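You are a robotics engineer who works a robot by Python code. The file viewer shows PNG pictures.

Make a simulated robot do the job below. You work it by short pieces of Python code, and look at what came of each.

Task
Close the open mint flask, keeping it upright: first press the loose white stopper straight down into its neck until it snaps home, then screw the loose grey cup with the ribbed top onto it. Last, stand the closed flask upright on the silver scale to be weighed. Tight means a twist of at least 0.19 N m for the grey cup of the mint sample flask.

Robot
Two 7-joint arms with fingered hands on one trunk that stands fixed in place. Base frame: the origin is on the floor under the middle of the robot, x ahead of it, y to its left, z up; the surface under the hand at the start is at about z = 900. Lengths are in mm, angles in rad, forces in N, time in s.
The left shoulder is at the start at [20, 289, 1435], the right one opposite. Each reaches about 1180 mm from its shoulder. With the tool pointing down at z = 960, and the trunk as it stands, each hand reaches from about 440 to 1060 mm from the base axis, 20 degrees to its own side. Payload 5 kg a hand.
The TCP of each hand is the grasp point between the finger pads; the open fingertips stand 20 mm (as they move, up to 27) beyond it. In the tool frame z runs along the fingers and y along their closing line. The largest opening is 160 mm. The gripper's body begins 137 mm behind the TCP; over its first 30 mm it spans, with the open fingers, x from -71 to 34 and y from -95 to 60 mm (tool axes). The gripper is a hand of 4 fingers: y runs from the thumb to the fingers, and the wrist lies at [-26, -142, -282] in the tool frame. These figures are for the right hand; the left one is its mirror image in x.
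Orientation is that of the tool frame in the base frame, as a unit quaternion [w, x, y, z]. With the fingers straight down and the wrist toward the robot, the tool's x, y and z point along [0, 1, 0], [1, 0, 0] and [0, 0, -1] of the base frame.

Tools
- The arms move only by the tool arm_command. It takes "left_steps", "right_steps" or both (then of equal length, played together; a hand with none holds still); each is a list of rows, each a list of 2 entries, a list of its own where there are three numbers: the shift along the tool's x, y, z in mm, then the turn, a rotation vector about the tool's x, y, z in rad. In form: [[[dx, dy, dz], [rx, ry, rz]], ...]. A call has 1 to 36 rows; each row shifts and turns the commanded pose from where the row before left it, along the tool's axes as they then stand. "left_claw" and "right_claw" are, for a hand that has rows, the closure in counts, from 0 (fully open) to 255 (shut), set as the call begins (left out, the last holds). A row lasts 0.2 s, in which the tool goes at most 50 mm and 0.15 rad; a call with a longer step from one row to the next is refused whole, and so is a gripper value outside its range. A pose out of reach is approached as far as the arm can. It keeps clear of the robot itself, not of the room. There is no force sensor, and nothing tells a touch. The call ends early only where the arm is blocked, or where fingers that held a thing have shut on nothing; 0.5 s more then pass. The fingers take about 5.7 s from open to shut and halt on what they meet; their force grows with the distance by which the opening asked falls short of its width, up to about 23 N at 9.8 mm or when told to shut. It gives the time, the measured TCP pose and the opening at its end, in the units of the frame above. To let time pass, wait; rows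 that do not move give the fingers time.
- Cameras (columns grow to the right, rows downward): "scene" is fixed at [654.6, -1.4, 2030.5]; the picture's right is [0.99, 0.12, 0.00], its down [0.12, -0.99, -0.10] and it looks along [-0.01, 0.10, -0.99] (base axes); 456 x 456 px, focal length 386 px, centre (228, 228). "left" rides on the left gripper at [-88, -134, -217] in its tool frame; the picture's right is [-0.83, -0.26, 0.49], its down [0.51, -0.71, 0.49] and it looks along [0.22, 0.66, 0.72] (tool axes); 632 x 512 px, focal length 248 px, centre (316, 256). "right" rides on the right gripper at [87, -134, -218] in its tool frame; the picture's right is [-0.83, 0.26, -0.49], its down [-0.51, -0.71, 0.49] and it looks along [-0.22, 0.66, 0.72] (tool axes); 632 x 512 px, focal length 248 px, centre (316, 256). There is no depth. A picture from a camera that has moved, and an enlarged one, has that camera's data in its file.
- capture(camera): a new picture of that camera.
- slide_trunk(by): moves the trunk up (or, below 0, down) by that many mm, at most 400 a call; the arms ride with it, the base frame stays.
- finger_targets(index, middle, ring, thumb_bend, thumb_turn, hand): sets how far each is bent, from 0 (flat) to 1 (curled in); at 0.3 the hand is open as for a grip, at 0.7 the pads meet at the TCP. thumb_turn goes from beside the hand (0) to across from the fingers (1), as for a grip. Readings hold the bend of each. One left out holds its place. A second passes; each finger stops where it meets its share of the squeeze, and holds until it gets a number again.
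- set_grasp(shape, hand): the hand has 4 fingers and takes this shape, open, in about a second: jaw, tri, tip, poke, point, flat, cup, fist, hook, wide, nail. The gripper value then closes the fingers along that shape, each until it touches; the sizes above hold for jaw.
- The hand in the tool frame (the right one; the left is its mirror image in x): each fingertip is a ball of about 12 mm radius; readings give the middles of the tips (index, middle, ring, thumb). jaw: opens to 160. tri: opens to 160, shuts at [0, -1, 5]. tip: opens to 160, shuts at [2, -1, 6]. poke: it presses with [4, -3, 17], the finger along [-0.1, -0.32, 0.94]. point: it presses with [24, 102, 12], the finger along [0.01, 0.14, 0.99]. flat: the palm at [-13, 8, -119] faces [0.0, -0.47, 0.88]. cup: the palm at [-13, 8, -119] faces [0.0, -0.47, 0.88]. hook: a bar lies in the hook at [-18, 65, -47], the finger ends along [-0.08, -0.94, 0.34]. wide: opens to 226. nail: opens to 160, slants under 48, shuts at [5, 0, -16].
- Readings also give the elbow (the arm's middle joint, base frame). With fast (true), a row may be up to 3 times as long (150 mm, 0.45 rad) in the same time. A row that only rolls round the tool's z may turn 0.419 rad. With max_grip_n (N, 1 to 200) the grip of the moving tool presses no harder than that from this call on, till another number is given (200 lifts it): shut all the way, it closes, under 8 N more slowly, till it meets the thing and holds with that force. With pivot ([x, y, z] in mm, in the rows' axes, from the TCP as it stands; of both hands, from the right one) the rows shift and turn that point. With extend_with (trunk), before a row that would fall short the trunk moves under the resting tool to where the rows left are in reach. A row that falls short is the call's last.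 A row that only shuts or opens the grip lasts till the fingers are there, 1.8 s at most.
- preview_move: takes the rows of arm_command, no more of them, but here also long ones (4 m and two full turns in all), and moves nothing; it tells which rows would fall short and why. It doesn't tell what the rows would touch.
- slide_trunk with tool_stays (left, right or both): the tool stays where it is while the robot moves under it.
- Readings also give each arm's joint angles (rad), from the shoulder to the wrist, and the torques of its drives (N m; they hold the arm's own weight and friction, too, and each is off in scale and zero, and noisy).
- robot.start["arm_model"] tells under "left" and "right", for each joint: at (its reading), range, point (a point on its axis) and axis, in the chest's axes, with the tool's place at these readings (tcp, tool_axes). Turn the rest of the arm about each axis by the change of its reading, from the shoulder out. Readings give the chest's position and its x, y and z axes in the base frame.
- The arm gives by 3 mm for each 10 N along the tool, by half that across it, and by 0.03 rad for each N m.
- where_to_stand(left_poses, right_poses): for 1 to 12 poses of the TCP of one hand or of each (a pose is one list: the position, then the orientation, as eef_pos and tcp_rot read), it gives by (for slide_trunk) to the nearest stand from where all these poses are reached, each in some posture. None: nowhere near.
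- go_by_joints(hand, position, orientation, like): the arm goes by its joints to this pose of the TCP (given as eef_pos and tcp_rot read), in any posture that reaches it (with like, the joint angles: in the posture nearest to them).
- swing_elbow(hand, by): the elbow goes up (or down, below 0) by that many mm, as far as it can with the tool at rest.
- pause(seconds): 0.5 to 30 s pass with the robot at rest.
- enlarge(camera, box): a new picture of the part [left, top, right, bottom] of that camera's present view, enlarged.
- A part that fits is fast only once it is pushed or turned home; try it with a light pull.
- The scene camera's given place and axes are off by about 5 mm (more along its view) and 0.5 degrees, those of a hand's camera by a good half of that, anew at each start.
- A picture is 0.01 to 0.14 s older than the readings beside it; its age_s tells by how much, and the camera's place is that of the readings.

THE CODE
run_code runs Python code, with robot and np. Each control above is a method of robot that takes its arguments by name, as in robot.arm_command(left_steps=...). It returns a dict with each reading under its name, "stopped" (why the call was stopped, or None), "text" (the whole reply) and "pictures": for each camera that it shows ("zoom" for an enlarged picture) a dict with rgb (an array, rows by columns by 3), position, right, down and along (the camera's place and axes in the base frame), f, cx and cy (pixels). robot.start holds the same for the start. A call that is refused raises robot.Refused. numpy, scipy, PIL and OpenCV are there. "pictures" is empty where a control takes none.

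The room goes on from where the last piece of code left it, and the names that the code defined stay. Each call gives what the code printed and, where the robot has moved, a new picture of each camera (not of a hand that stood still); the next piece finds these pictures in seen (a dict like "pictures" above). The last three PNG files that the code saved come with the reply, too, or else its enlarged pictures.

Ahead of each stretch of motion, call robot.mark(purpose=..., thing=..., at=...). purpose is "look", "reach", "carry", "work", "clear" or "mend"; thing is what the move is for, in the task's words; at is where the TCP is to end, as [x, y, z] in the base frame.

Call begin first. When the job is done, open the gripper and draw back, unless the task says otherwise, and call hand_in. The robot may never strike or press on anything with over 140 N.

Request:
begin()

```text
The code runs in /workdir/runs/start0.
clock: 0.0
left_eef_pos: [693.6, 399.4, 1351.5]
left_tcp_rot: [0.0, 0.707, 0.707, -0.001]
left_width: 159.6
left_shape: jaw
left_bend: [0.3, 0.3, 0.3, 0.3, 0.97]
left_fingertips: [[-11.2, 90.7, 4.7], [19.0, 91.7, 5.8], [47.7, 93.4, -0.3], [0.6, -93.1, 3.2]]
left_joint angles: [2.847, 0.255, -0.099, 1.845, -0.206, -0.335, -0.072]
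left_joint torques: [41.42, -10.94, 8.65, -15.95, -0.16, 3.78, -0.46]
left_elbow: [175.0, 406.1, 1835.4]
right_eef_pos: [621.7, -236.8, 1354.1]
right_tcp_rot: [-0.001, 0.707, 0.707, -0.002]
right_width: 159.5
right_shape: jaw
right_bend: [0.3, 0.3, 0.3, 0.3, 0.97]
right_fingertips: [[11.3, 91.7, 4.9], [-18.3, 91.6, 5.9], [-47.9, 93.6, 0.3], [0.1, -93.4, 3.2]]
right_joint angles: [2.979, -0.051, 0.024, 2.082, 0.07, -0.244, -0.014]
right_joint torques: [30.29, 4.15, -1.3, -21.07, -0.02, 3.69, 0.14]
right_elbow: [126.0, -266.4, 1867.1]
trunk travel left (down, up): [-437.0, 253.0]
chest position: [9.0, 1.5, 1434.3]
chest axes: [[1.0, 0.0, -0.0063], [0.0, 1.0, -0.0012], [0.0063, 0.0012, 1.0]]
at 0 s; pictures: scene, right, left
```

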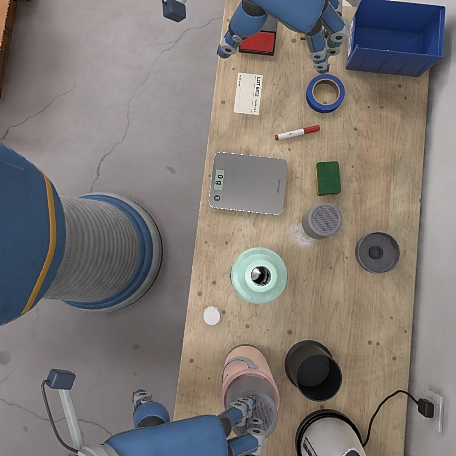

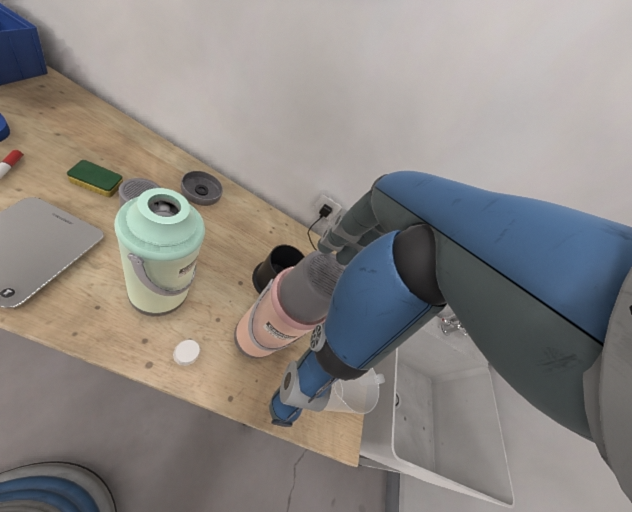

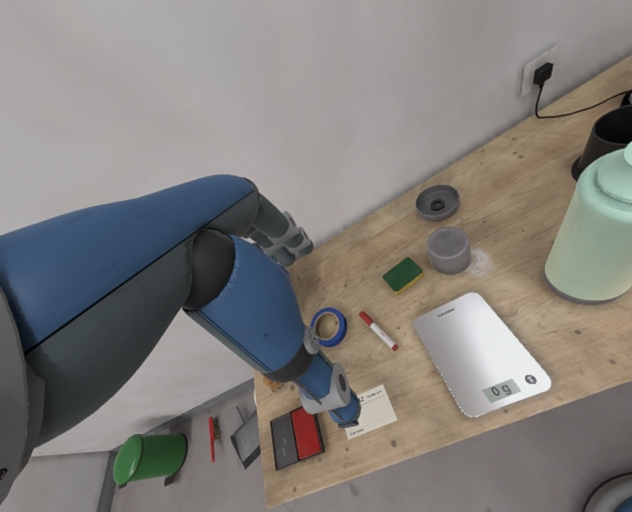

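```python
from PIL import Image
print(robot.start.keys())
print(robot.start['arm_model'])
def sv(p,n): Image.fromarray(p['rgb']).save(n)
z1=robot.enlarge(camera='scene',box=[190,230,300,340])['pictures']['zoom']
z2=robot.enlarge(camera='scene',box=[290,180,410,300])['pictures']['zoom']
z3=robot.enlarge(camera='right',box=[80,150,320,390])['pictures']['zoom']
for z in (z1,z2,z3): print({k:v for k,v in z.items() if k!='rgb'}, z['rgb'].shape)
sv(z1,'a.png');sv(z2,'b.png');sv(z3,'c.png')
```

```text
dict_keys(['stopped', 'text', 'clock', 'left_eef_pos', 'left_tcp_rot', 'left_width', 'left_shape', 'left_bend', 'left_fingertips', 'left_joint angles', 'left_joint torques', 'left_elbow', 'right_eef_pos', 'right_tcp_rot', 'right_width', 'right_shape', 'right_bend', 'right_fingertips', 'right_joint angles', 'right_joint torques', 'right_elbow', 'trunk travel left (down, up)', 'chest position', 'chest axes', 'pictures', 'arm_model'])
{'left': {'at': [2.84716, 0.25569, -0.09913, 1.84534, -0.20525, -0.33563, -0.07156], 'range': [[-1.15192, 2.96706], [-0.40143, 2.56563], [-2.56563, 2.56563], [0.03491, 2.51327], [-2.86234, 2.86234], [-2.00713, 2.00713], [-3.00197, 3.00197]], 'point': [[11.0, 206.5, 1.2], [11.0, 287.3, 1.3], [47.9, 321.1, 125.8], [166.8, 403.3, 405.7], [295.4, 415.7, 361.5], [530.3, 422.5, 208.0], [563.9, 422.6, 164.4]], 'axis': [[0.0, -1.0, -0.0012], [-0.9587, -0.0003, 0.2843], [-0.275, -0.2517, -0.9279], [-0.1663, 0.963, -0.212], [-0.8369, -0.0242, 0.5469], [0.0566, -0.9975, 0.0424], [-0.6109, -0.001, 0.7917]], 'slides': [False, False, False, False, False, False, False], 'tcp': [676.0, 396.5, -72.4], 'tool_axes': [[0.0, 1.0, 0.0012], [0.9999, 0.0, 0.0114], [0.0114, 0.0012, -0.9999]]}, 'right': {'at': [2.97893, -0.05044, 0.02496, 2.08288, 0.06964, -0.24452, -0.01361],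 'range': [[-1.15192, 2.96706], [-0.40143, 2.56563], [-2.56563, 2.56563], [0.03491, 2.51327], [-2.86234, 2.86234], [-2.00713, 2.00713], [-3.00197, 3.00197]], 'point': [[11.0, -210.0, 0.8], [11.0, -290.8, 0.7], [31.9, -284.2, 133.0], [114.8, -267.9, 436.4], [239.8, -266.3, 381.6], [460.0, -266.9, 207.5], [493.6, -266.8, 164.0]], 'axis': [[0.0, -1.0, -0.0012], [0.9878, 0.0002, -0.1557], [0.1555, 0.0493, 0.9866], [-0.0325, 0.9985, -0.0447], [0.7844, -0.0022, -0.6202], [-0.0106, -0.9999, -0.0099], [0.611, 0.0013, -0.7917]], 'slides': [False, False, False, False, False, False, False], 'tcp': [605.7, -240.0, -72.7], 'tool_axes': [[-0.0002, 1.0, 0.0015], [0.9999, 0.0002, 0.0115], [0.0115, 0.0015, -0.9999]]}}
{'position': array([ 6.5460e+02, -1.4000e+00,  2.0305e+03]), 'right': array([0.993, 0.118, 0.   ]), 'down': array([ 0.1173, -0.9879, -0.1019]), 'along': array([-0.012 ,  0.1012, -0.9948]), 'f': 1601.8, 'cx': 157.5, 'cy': -8.3, 'age_s': 0.027} (456, 456, 3)
{'position': array([ 6.5460e+02, -1.4000e+00,  2.0305e+03]), 'right': array([0.993, 0.118, 0.   ]), 'down': array([ 0.1173, -0.9879, -0.1019]), 'along': array([-0.012 ,  0.1012, -0.9948]), 'f': 1468.3, 'cx': -235.6, 'cy': 182.4, 'age_s': 0.027} (456, 456, 3)
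{'position': array([ 489.2, -148.5, 1571.2]), 'right': array([ 0.26  , -0.8339,  0.4868]), 'down': array([-0.7099, -0.5069, -0.4889]), 'along': array([ 0.6545, -0.2185, -0.7238]), 'f': 528.4, 'cx': 563.5, 'cy': 226.1, 'age_s': 0.044} (512, 632, 3)
at 0 s; pictures: a.png, b.png, c.png
```

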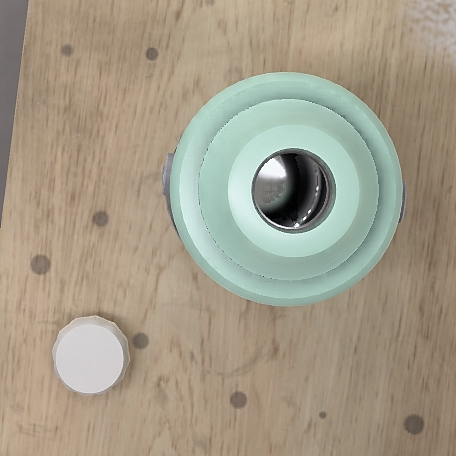

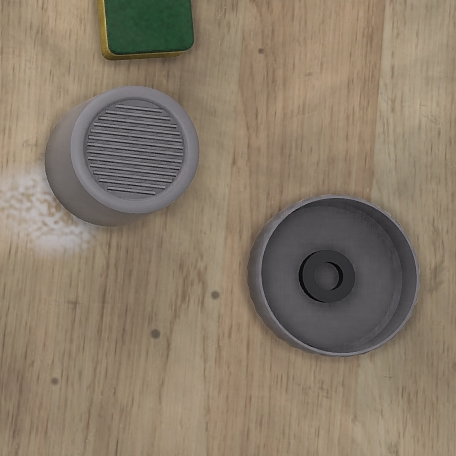

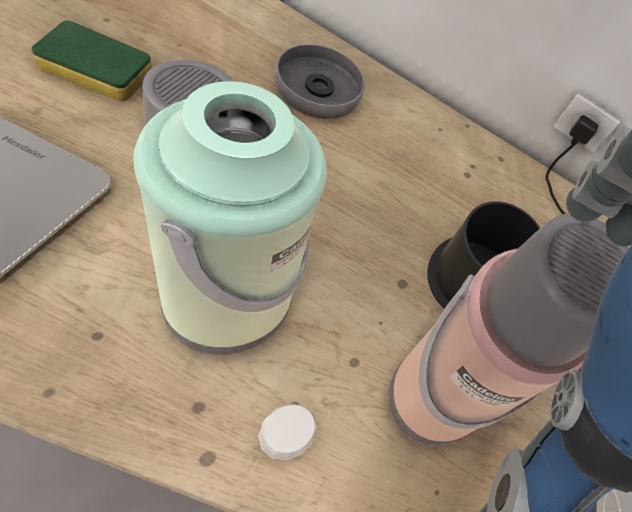

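```python
z4=robot.enlarge(camera='right',box=[140,315,235,391])['pictures']['zoom']
z5=robot.enlarge(camera='right',box=[105,175,220,268])['pictures']['zoom']
z6=robot.enlarge(camera='left',box=[400,130,632,318])['pictures']['zoom']
for z in (z4,z5,z6): print({k:v for k,v in z.items() if k!='rgb'}, z['rgb'].shape)
sv(z4,'a.png');sv(z5,'b.png');sv(z6,'c.png')
```

```text
{'position': array([ 489.2, -148.5, 1571.2]), 'right': array([ 0.26  , -0.8339,  0.4868]), 'down': array([-0.7099, -0.5069, -0.4889]), 'along': array([ 0.6545, -0.2185, -0.7238]), 'f': 1647.8, 'cx': 1170.9, 'cy': -389.3, 'age_s': 0.044} (512, 632, 3)
{'position': array([ 489.2, -148.5, 1571.2]), 'right': array([ 0.26  , -0.8339,  0.4868]), 'down': array([-0.7099, -0.5069, -0.4889]), 'along': array([ 0.6545, -0.2185, -0.7238]), 'f': 1361.2, 'cx': 1159.6, 'cy': 445.6, 'age_s': 0.044} (512, 632, 3)
{'position': array([ 560.3,  312.1, 1569.4]), 'right': array([-0.2581, -0.8349, -0.4861]), 'down': array([-0.7108,  0.5049, -0.4898]), 'along': array([ 0.6544,  0.2192, -0.7238]), 'f': 674.6, 'cx': -228.6, 'cy': 343.1, 'age_s': 0.04} (512, 632, 3)
at 0 s; pictures: a.png, b.png, c.png
```

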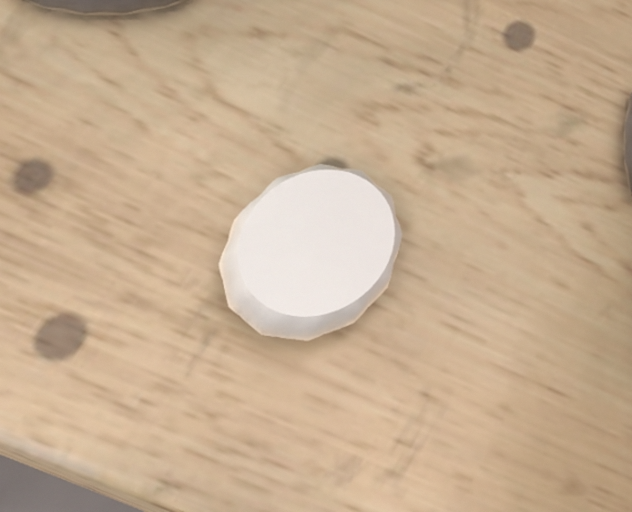

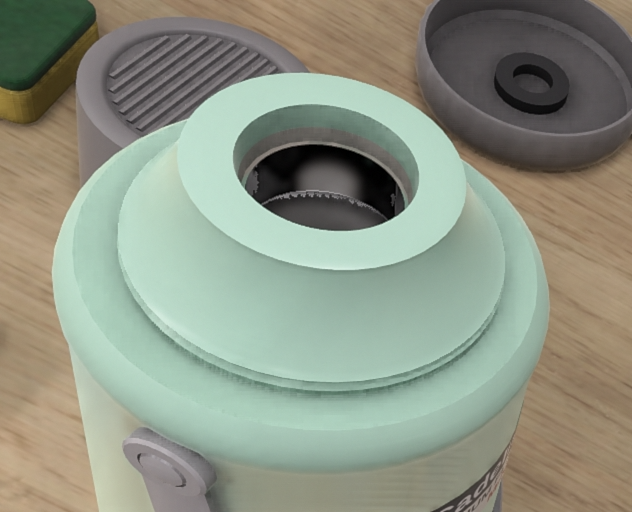

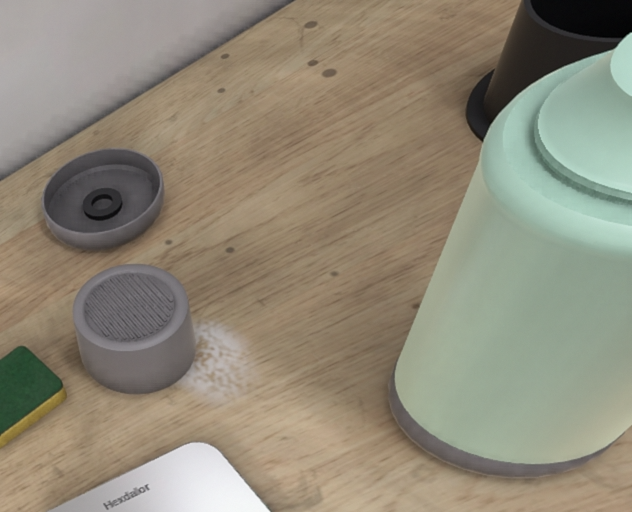

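```python
from scipy.spatial.transform import Rotation as Rot
from scipy.optimize import least_squares
import cv2
def ray(p,u,v):
    d=p['along']+p['right']*(u-p['cx'])/p['f']+p['down']*(v-p['cy'])/p['f']
    return np.array(p['position'],float), d/np.linalg.norm(d)
def onz(p,u,v,z):
    o,d=ray(p,u,v); return o+d*(z-o[2])/d[2]
def tri(*obs):
    A=np.zeros((3,3));b=np.zeros(3);rs=[ray(*o) for o in obs]
    for o,d in rs:
        M=np.eye(3)-np.outer(d,d);A+=M;b+=M@o
    X=np.linalg.solve(A,b)
    return X.round(1),[round(float(np.linalg.norm(np.cross(X-o,d))),1) for o,d in rs]
def proj(p,X):
    X=np.asarray(X,float)-p['position']
    z=X@p['along']
    return np.stack([p['cx']+p['f']*(X@p['right'])/z,p['cy']+p['f']*(X@p['down'])/z],-1)
np.set_printoptions(suppress=True,precision=3,linewidth=150)
print('stopper top',tri((z1,89.5,359),(z4,316,243)))
print('knot1',tri((z1,39.5,264),(z4,61,336)))
print('knot2',tri((z1,100,219),(z4,32,177)))
print('knot3',tri((z1,238,400),(z4,518,35)))
print('neck',tri((z1,293.5,191),(z5,326,167)))
print('cup top',tri((z2,135,149),(z6,130,306)))
print('cup top',tri((z2,135,149),(z6,130,306),(z5,193,85)))
print('lid',tri((z2,329,276),(z6,102,202)),tri((z2,329,276),(z5,532,78)),tri((z6,102,202),(z5,532,78)))
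print('knot',tri((z2,155,334),(z6,230,250)))
print('knot',tri((z2,215,295),(z6,169,242)))
print('knot',tri((z2,54,381),(z6,334,274)))
```

```text
stopper top (array([ 624.4, -139.5,  939.3]), [1.9, 1.9])
knot1 (array([580. , -85.2, 889.9]), [1.6, 1.6])
knot2 (array([618.2, -48.6, 892.1]), [2.1, 2.1])
knot3 (array([ 729.7, -161.7,  892.4]), [1.1, 1.1])
neck (array([ 721.2,   -8.3, 1239.9]), [2.8, 2.8])
cup top (array([901.5, 158.9, 986.2]), [1.7, 1.7])
cup top (array([897.1, 160.9, 993. ]), [4.5, 1.6, 4.4])
lid (array([1071.2,   90.2,  921.9]), [1.4, 1.4]) (array([1073.8,   93.3,  915.5]), [1.9, 1.9]) (array([1065.3,   91.2,  925.7]), [1.3, 1.3])
knot (array([948.8,  32.1, 907.1]), [1.3, 1.3])
knot (array([991.2,  66.8, 908.1]), [1.4, 1.4])
knot (array([876. , -12.2, 906.5]), [1.3, 1.3])
at 0 s; pictures: none, as the robot has not moved
```

```python
import time
SZ={'scene':(456,456),'left':(632,512),'right':(632,512)}
def hires(cam,n=4):
    W,H=SZ[cam]
    r=robot.capture(camera=cam); p=r['pictures'][cam]
    out=np.zeros((H*n,W*n,3),np.uint8)
    f=p['f']*n;cx=p['cx']*n;cy=p['cy']*n
    for i in range(n):
        for j in range(n):
            z=robot.enlarge(camera=cam,box=[W//n*i,H//n*j,W//n*(i+1),H//n*(j+1)])['pictures']['zoom']
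            if i==0 and j==0: f=z['f'];cx=z['cx'];cy=z['cy']
            out[H*j:H*(j+1),W*i:W*(i+1)]=z['rgb']
            if i==j: print(z['f'],z['cx']+W*i,z['cy']+H*j,end=' | ')
    q=dict(p);q.update(rgb=out,f=f,cx=cx,cy=cy)
    print(p['f'],p['cx'],p['cy'],list(r.keys()))
    return q
t=time.time()
S0=hires('scene');R0=hires('right');L0=hires('left')
print(time.time()-t)
sv(S0,'a.png');sv(R0,'b.png');sv(L0,'c.png')
```

```text
1545.6 912.0 912.0 | 1545.6 912.0 912.0 | 1545.6 912.0 912.0 | 1545.6 912.0 912.0 | 386.4 228.0 228.0 ['stopped', 'text', 'taken', 'pictures']
990.8 1264.0 1024.0 | 990.8 1264.0 1024.0 | 990.8 1264.0 1024.0 | 990.8 1264.0 1024.0 | 247.7 316.0 256.0 ['stopped', 'text', 'taken', 'pictures']
990.8 1264.0 1024.0 | 990.8 1264.0 1024.0 | 990.8 1264.0 1024.0 | 990.8 1264.0 1024.0 | 247.7 316.0 256.0 ['stopped', 'text', 'taken', 'pictures']
31.926528930664062
at 0 s; pictures: a.png
```

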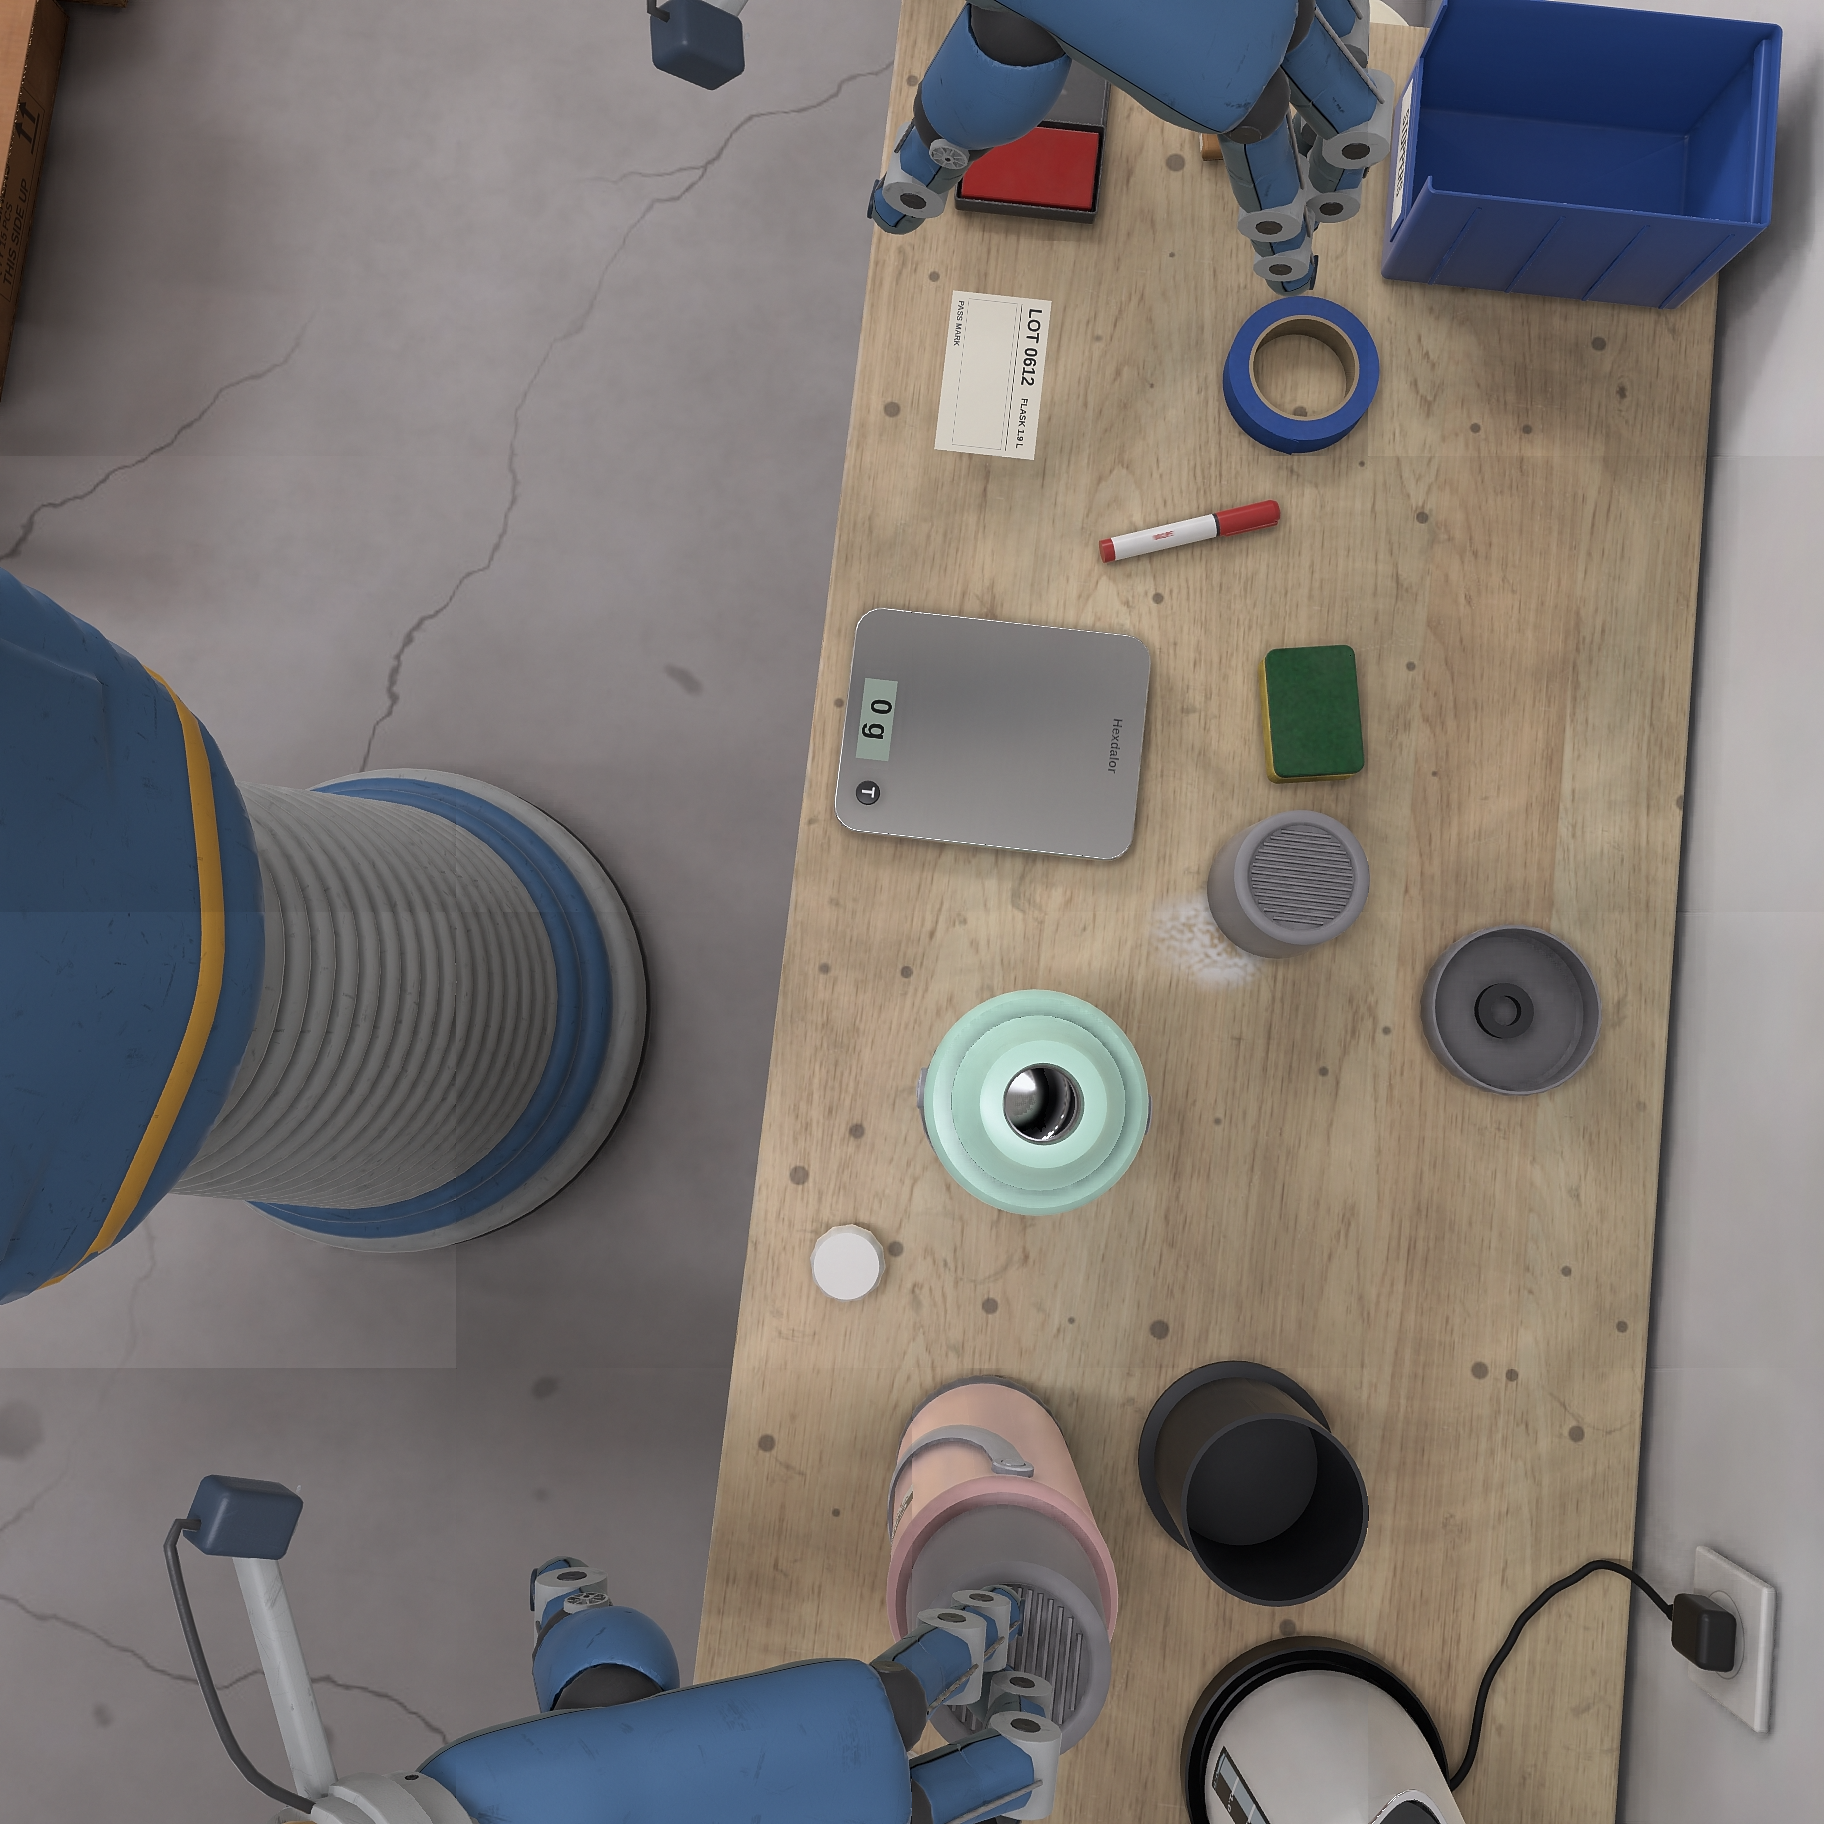

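View /workdir/runs/start0/b.png

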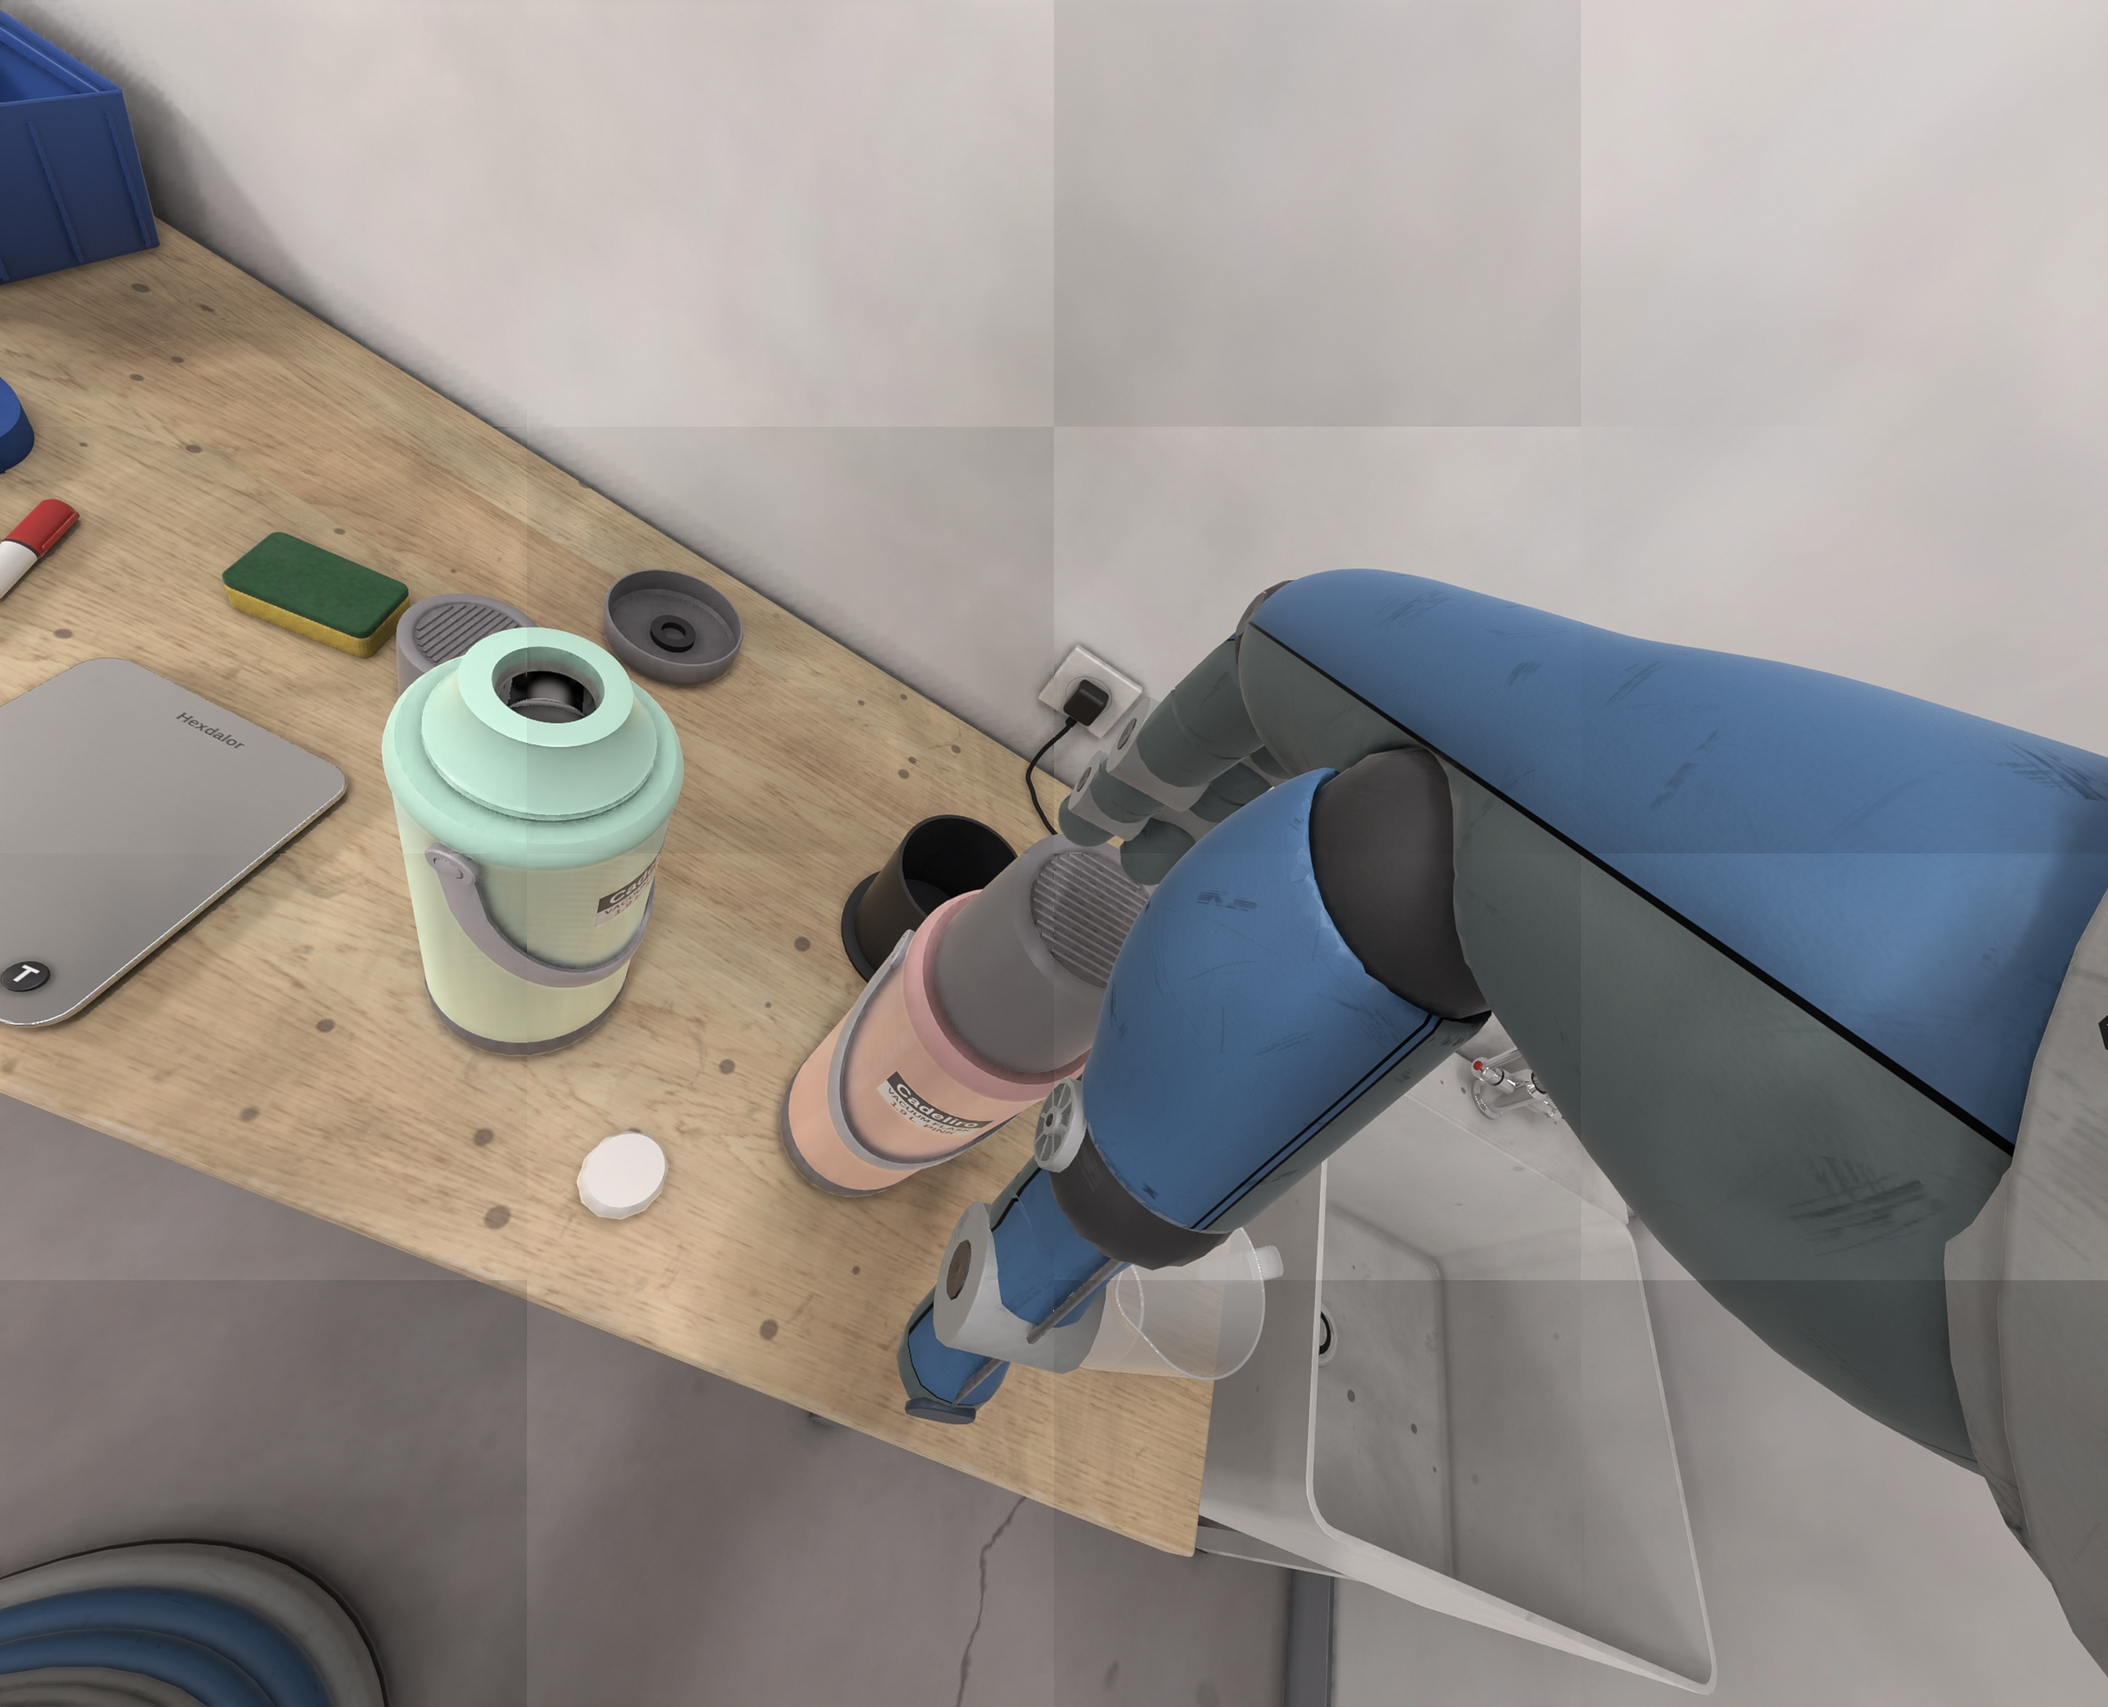

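View /workdir/runs/start0/c.png

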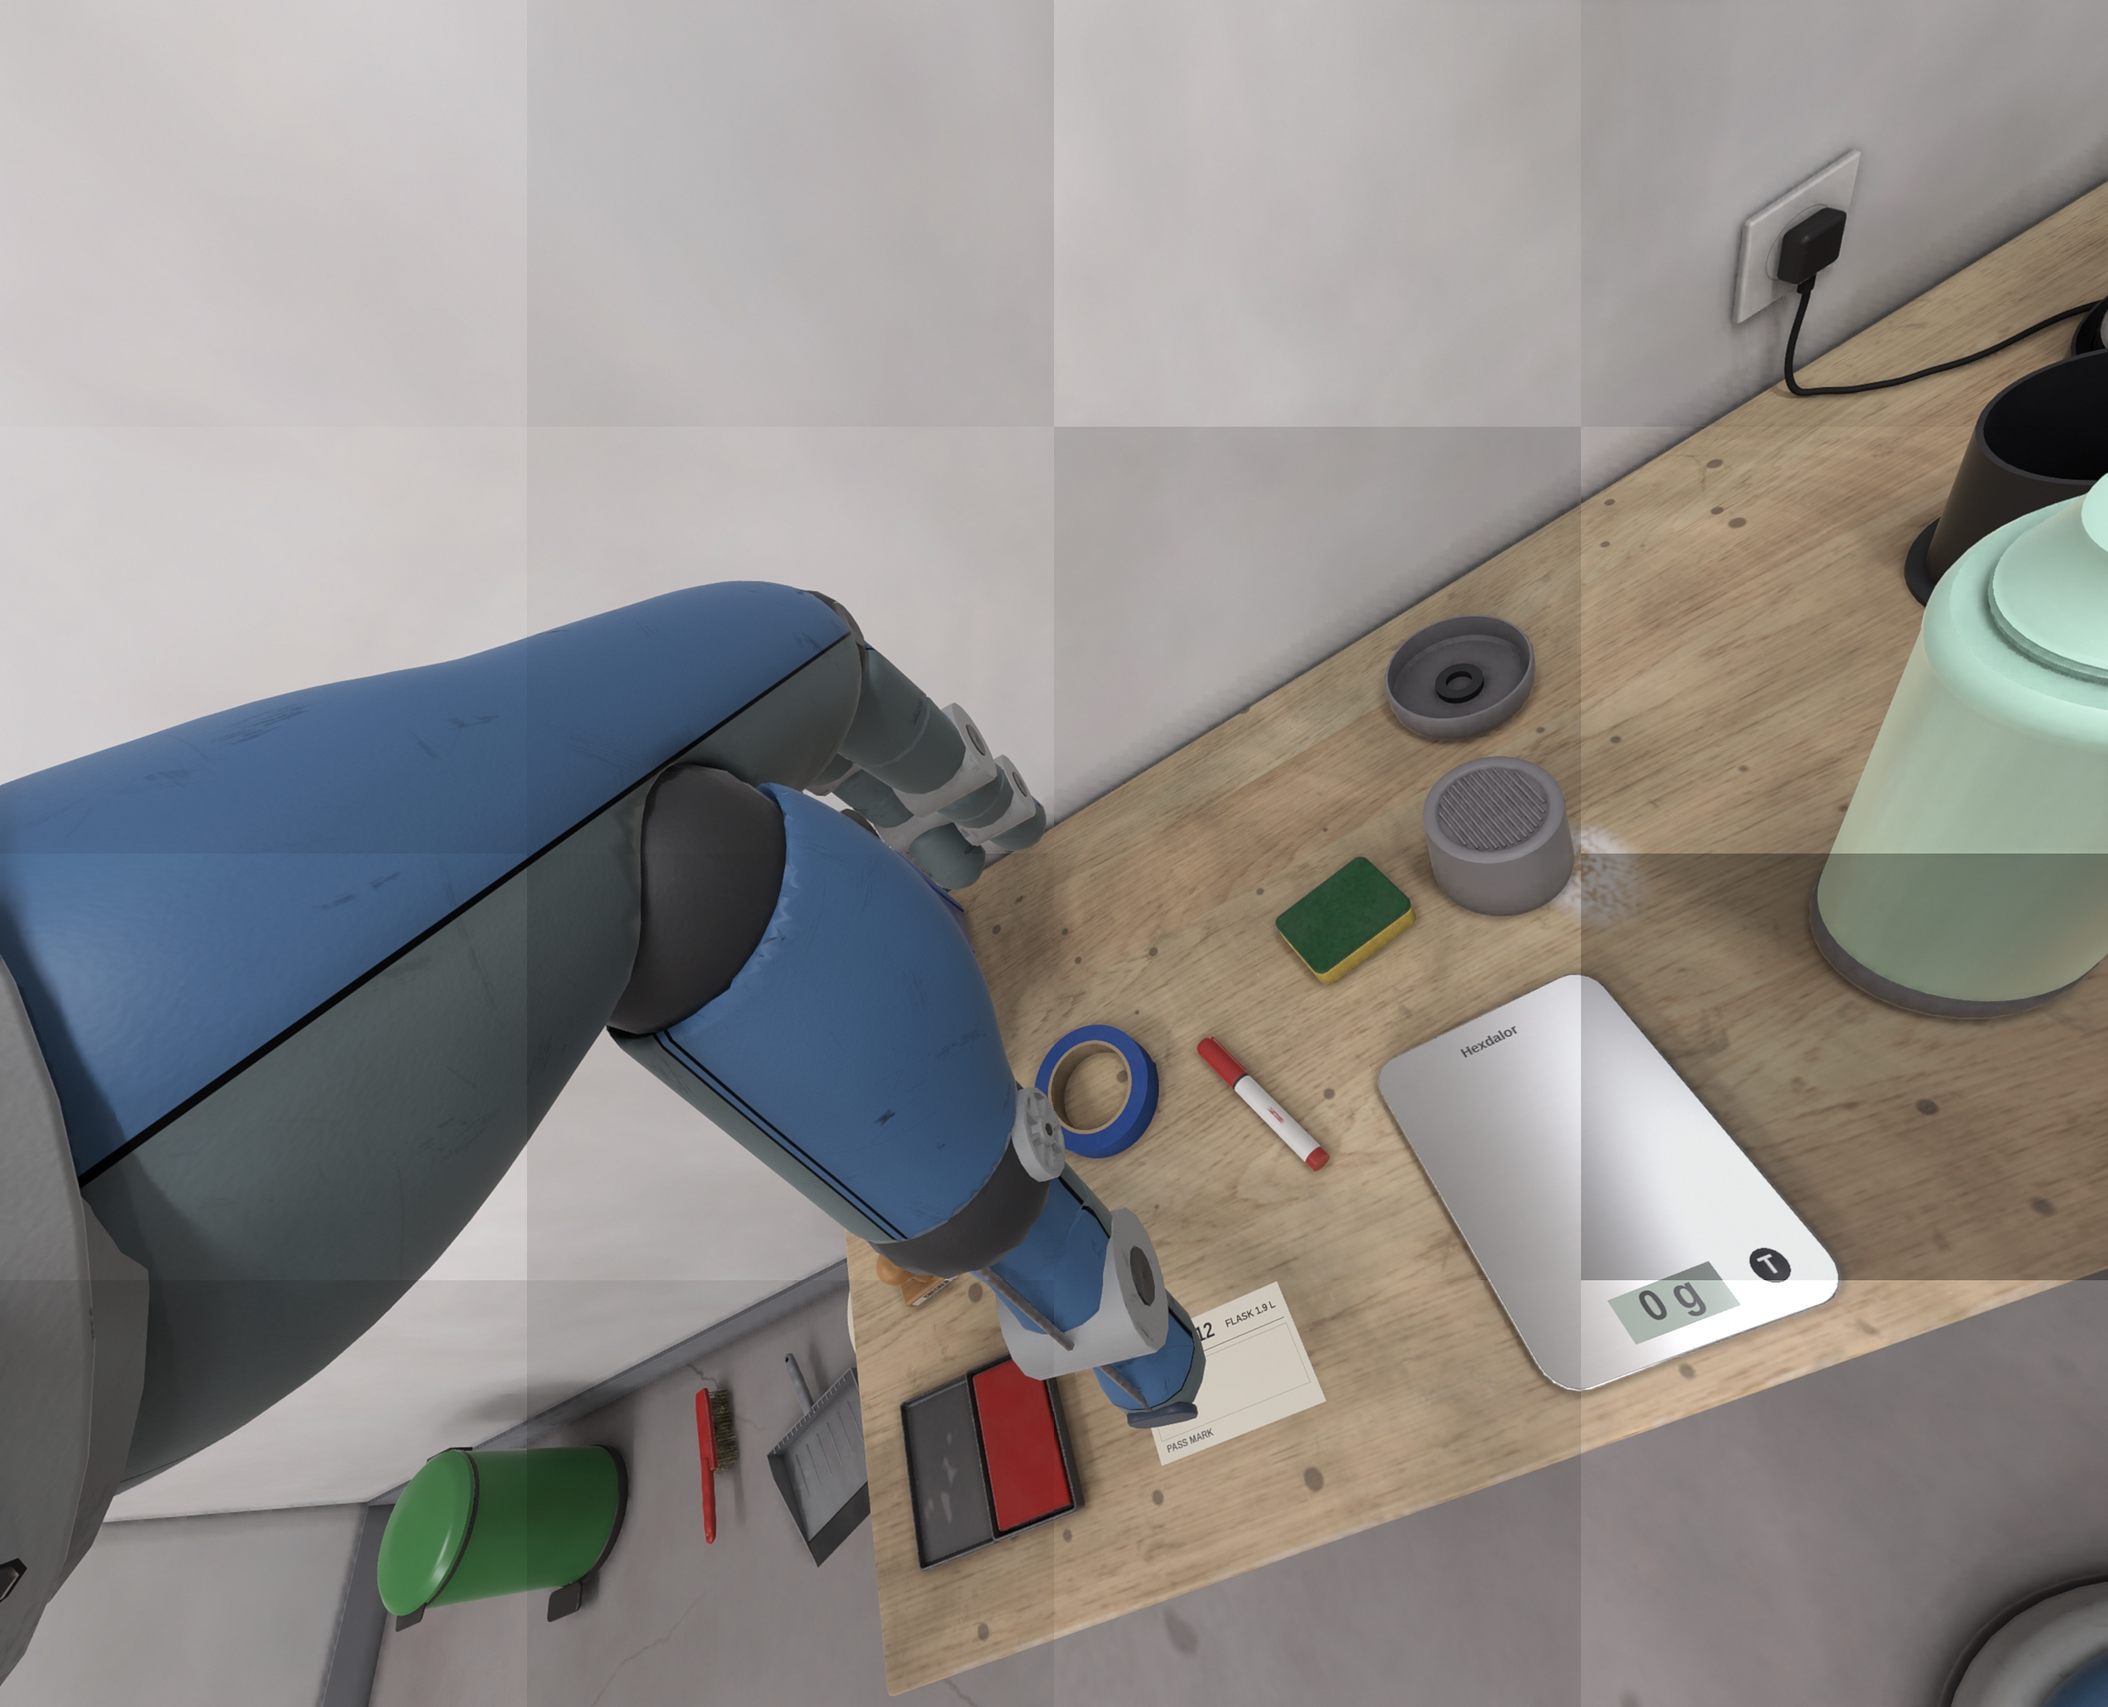

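```python
def orth(p):
    M=np.stack([p['right'],p['down'],p['along']],1);U,_,Vt=np.linalg.svd(M);return U@Vt
CAL={'scene':np.zeros(6),'left':np.zeros(6),'right':np.zeros(6)}
def corr(p,cam=None,c=None):
    # c: shift in camera axes, rotvec in camera axes
    if c is None: c=CAL[cam]
    M=orth(p);q=dict(p);q['position']=np.array(p['position'],float)+M@c[:3]
    M2=M@Rot.from_rotvec(c[3:]).as_matrix();q['right'],q['down'],q['along']=M2.T
    return q
X0,X1,Y0,Y1=540,1220,-600,800
def rect(p,z=900,res=0.7):
    xs=np.arange(X0,X1,res);ys=np.arange(Y0,Y1,res)
    G=np.stack(np.meshgrid(xs,ys),-1);G=np.concatenate([G,np.full(G.shape[:2]+(1,),z)],-1)
    uv=(proj(p,G)-0.5).astype(np.float32)
    ok=((G-p['position'])@p['along'])>10
    uv[~ok]=-100
    im=cv2.remap(p['rgb'],uv[...,0],uv[...,1],cv2.INTER_LINEAR)
    return im
def woodmask(im):
    h=cv2.cvtColor(cv2.GaussianBlur(im,(0,0),1.5),cv2.COLOR_RGB2HSV)
    return (h[...,0]>=8)&(h[...,0]<=24)&(h[...,1]>35)&(h[...,1]<130)&(h[...,2]>70)
def hp(im):
    g=cv2.cvtColor(im,cv2.COLOR_RGB2GRAY).astype(np.float32)
    return cv2.GaussianBlur(g,(0,0),1.3)-cv2.GaussianBlur(g,(0,0),7)
def match(pa,pb,z=900,res=0.7,h=30,s=30,step=45,thr=0.6):
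    A=rect(pa,z,res);B=rect(pb,z,res);ma=woodmask(A);mb=woodmask(B);a=hp(A);b=hp(B)
    out=[]
    for i in range(h+s,A.shape[0]-h-s,step):
        for j in range(h+s,A.shape[1]-h-s,step):
            if ma[i-h:i+h,j-h:j+h].mean()<0.98 or mb[i-h:i+h,j-h:j+h].mean()<0.98: continue
            r=cv2.matchTemplate(b[i-h-s:i+h+s+1,j-h-s:j+h+s+1],a[i-h:i+h+1,j-h:j+h+1],cv2.TM_CCOEFF_NORMED)
            _,mx,_,(u,v)=cv2.minMaxLoc(r)
            if mx<thr or u in(0,2*s) or v in (0,2*s): continue
            du=0.5*(r[v,u-1]-r[v,u+1])/(r[v,u-1]-2*mx+r[v,u+1]);dv=0.5*(r[v-1,u]-r[v+1,u])/(r[v-1,u]-2*mx+r[v+1,u])
            Pa=np.array([X0+j*res,Y0+i*res,z]);Pb=Pa+np.array([u+du-s,v+dv-s,0])*res
            out.append(np.r_[proj(pa,Pa),proj(pb,Pb),mx])
    return np.array(out)
def onzv(p,uv,z):
    d=p['along']+np.outer((uv[:,0]-p['cx'])/p['f'],p['right'])+np.outer((uv[:,1]-p['cy'])/p['f'],p['down'])
    return p['position']+d*((z-p['position'][2])/d[:,2])[:,None]
PAIRS=[]
for cam,p in (('right',R0),('left',L0)):
    m=match(S0,p);print(len(m));PAIRS.append((cam,p,m))
def solve(zsig=10):
    n=len(PAIRS)
    def res(x,full=False):
        c={'scene':x[:6],'right':x[6:12],'left':x[12:18]};z=x[18];r=[]
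        for k,(cam,p,m) in enumerate(PAIRS):
            e=x[19+6*k:25+6*k]
            d=onzv(corr(S0,c=c['scene']),m[:,:2],z)-onzv(corr(p,c=c[cam]+e),m[:,2:4],z)
            d=d[:,:2].ravel()/0.3
            if full: print(cam,len(m),'med',np.median(np.abs(d))*0.3,'e',e[:3],e[3:]*1000)
            r.append(d/np.sqrt(1+(d/2)**2)**0.9)
            r.append(e/np.r_[[0.3]*3,[0.001]*3])
        r+= [x[:6]/np.r_[3,3,6,[0.006]*3],x[6:12]/np.r_[1.7,1.7,3,[0.0035]*3],x[12:18]/np.r_[1.7,1.7,3,[0.0035]*3],[(z-900)/zsig]]
        return np.concatenate(r)
    x0=np.r_[np.zeros(18),900,np.zeros(6*n)]
    s=least_squares(res,x0,x_scale=np.r_[[1,1,1,.002,.002,.002]*3,1,[1,1,1,.002,.002,.002]*n])
    res(s.x,True);sd=np.sqrt(np.diag(np.linalg.inv(s.jac.T@s.jac)))
    for k,cam in enumerate(('scene','right','left')):
        CAL[cam]=s.x[6*k:6*k+6];print(cam,CAL[cam][:3],CAL[cam][3:]*1000,'sd',sd[6*k:6*k+3],sd[6*k+3:6*k+6]*1000)
    print('z',s.x[18],sd[18]);return s.x
xx=solve();ZT=xx[18]
```

```text
217
230
right 217 med 0.036084123729466455 e [0.014 0.006 0.012] [-0.236 -0.213  0.253]
left 230 med 0.040591312194770524 e [ 0.034 -0.006 -0.002] [-0.432  0.026  0.047]
scene [ 0.41  -5.02  -2.004] [-2.486 -6.518  3.009] sd [1.607 1.315 2.497] [0.729 0.589 2.195]
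right [0.463 0.178 1.189] [-2.895 -2.613  3.099] sd [1.416 1.367 1.847] [1.406 1.423 1.768]
left [ 1.096 -0.2   -0.225] [-5.288  0.321  0.577] sd [1.473 1.315 1.922] [1.452 1.406 1.774]
z 906.8027114157293 3.727336451332371
at 0 s; pictures: none, as the robot has not moved
```

```python
def C(p,cam): return corr(p,cam)
s1,s2,r4,r5,l6,r3=C(z1,'scene'),C(z2,'scene'),C(z4,'right'),C(z5,'right'),C(z6,'left'),C(z3,'right')
print('stopper top',tri((s1,89.5,359),(r4,316,243)))
print('neck',tri((s1,293.5,191),(r5,326,167)))
print('cup top',tri((s2,135,149),(l6,130,306)))
def circ(c,r,n=90,a0=0,a1=2*np.pi):
    t=np.linspace(a0,a1,n);return np.asarray(c,float)+r*np.stack([np.cos(t),np.sin(t),0*t],1)
def draw(p,curves,box=None,k=1,name=None):
    im=p['rgb'].copy()
    x0=y0=0
    if box is not None:
        x0,y0,x1,y1=[int(v) for v in box];x0=max(x0,0);y0=max(y0,0);im=im[y0:y1,x0:x1]
    im=cv2.resize(im,None,fx=k,fy=k,interpolation=cv2.INTER_CUBIC)
    cols=[(255,0,0),(0,0,255),(255,0,255),(0,160,0),(255,128,0),(0,200,200),(0,0,0)]
    for n,cv in enumerate(curves):
        uv=(proj(p,np.atleast_2d(cv))-[x0,y0])*k-0.5
        for u,v in uv: cv2.circle(im,(int(round(u)),int(round(v))),1,cols[n%7],-1)
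    if name: Image.fromarray(im).save(name)
    return im
def fitc(obs,x0):
    def res(x):
        return np.concatenate([np.linalg.norm(onzv(p,np.array(uv,float),x[2])[:,:2]-x[:2],axis=1)-x[3] for p,uv in obs])
    s=least_squares(res,x0);return s.x,np.abs(s.fun).max()
print('mouth',fitc([(s1,[(251.5,191),(336,191),(293.5,148.5),(293.5,233.5)]),(r5,[(233,160),(419,175),(315,104),(338,231)])],[720,0,1240,20]))
print('neck outer',fitc([(s1,[(228,191),(359.5,191),(293.5,125),(293.5,257.5)]),(r5,[(178,155),(467,182),(300,72),(345,270)])],[720,0,1240,20]))
print('thread',fitc([(s1,[(198.5,189),(379,189),(289,99),(289,280.5)]),(r5,[(119,228),(505,255),(335,382),(200,343),(450,348)])],[720,0,1240,20]))
print('stopper top',fitc([(s1,[(55,359),(124,359),(89.5,324),(89.5,393.5)]),(r4,[(237,257),(395,230),(328,168),(303,317)])],[620,-140,940,20]))
print('cup ribs',fitc([(s2,[(84.5,149),(185.5,149),(135,99),(135,199.5)]),(l6,[(83,312),(176,302),(130,271),(128,342)])],[900,160,990,20]))
```

```text
stopper top (array([ 618.2, -137.5,  958. ]), [0.3, 0.3])
neck (array([ 717.3,   -8.2, 1242.4]), [0.3, 0.3])
cup top (array([895.3, 160.1, 988.6]), [0.8, 0.8])
mouth (array([ 717.558,   -8.437, 1242.679,   20.722]), np.float64(0.09436805935946069))
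neck outer (array([ 717.646,   -8.54 , 1241.956,   32.269]), np.float64(0.15429562044832323))
thread (array([ 717.572,   -8.448, 1210.73 ,   45.768]), np.float64(0.7262551848967504))
stopper top (array([ 618.459, -137.365,  959.738,   22.562]), np.float64(0.20229475721862045))
cup ribs (array([895.925, 160.623, 988.507,  36.738]), np.float64(0.7908542302537143))
at 0 s; pictures: none, as the robot has not moved
```

```python
S,R,L=C(S0,'scene'),C(R0,'right'),C(L0,'left')
FX,FY=717.6,-8.5
SP=np.array([618.4,-137.4])
def around(p,X,h,k,curves=[],name=None):
    u,v=proj(p,X);return draw(p,curves,[u-h,v-h,u+h,v+h],k,name)
zs=C(robot.enlarge(camera='scene',box=[192,296,232,336])['pictures']['zoom'],'scene')
zr=C(robot.enlarge(camera='right',box=[160,331,214,375])['pictures']['zoom'],'right')
cur=[circ([*SP,959.5],22.5,40),circ([*SP,ZT],20,40)]
a=draw(zs,cur,k=1.8);b=draw(zr,cur,k=1.6)
im=np.zeros((821,821+1011,3),np.uint8);im[:821,:821]=a;im[:b.shape[0],821:821+b.shape[1]]=b;Image.fromarray(im).save('a.png')
cur=[circ([FX,FY,ZT],63),circ([FX,FY,1190],61),circ([FX,FY,1203],56),circ([FX,FY,1210.7],45.8),circ([FX,FY,1242.3],32.3),circ([FX,FY,1100],60)]
draw(R,cur,[400,680,880,1300],2,'b.png')
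cur+=[circ([895.5,160.3,ZT],50),circ([895.5,160.3,988],42),circ([895.5,160.3,983],47)]
draw(L,cur,[1650,520,2528,1260],1.5,'c.png');
```

```text
at 0 s; pictures: a.png, b.png, c.png
```

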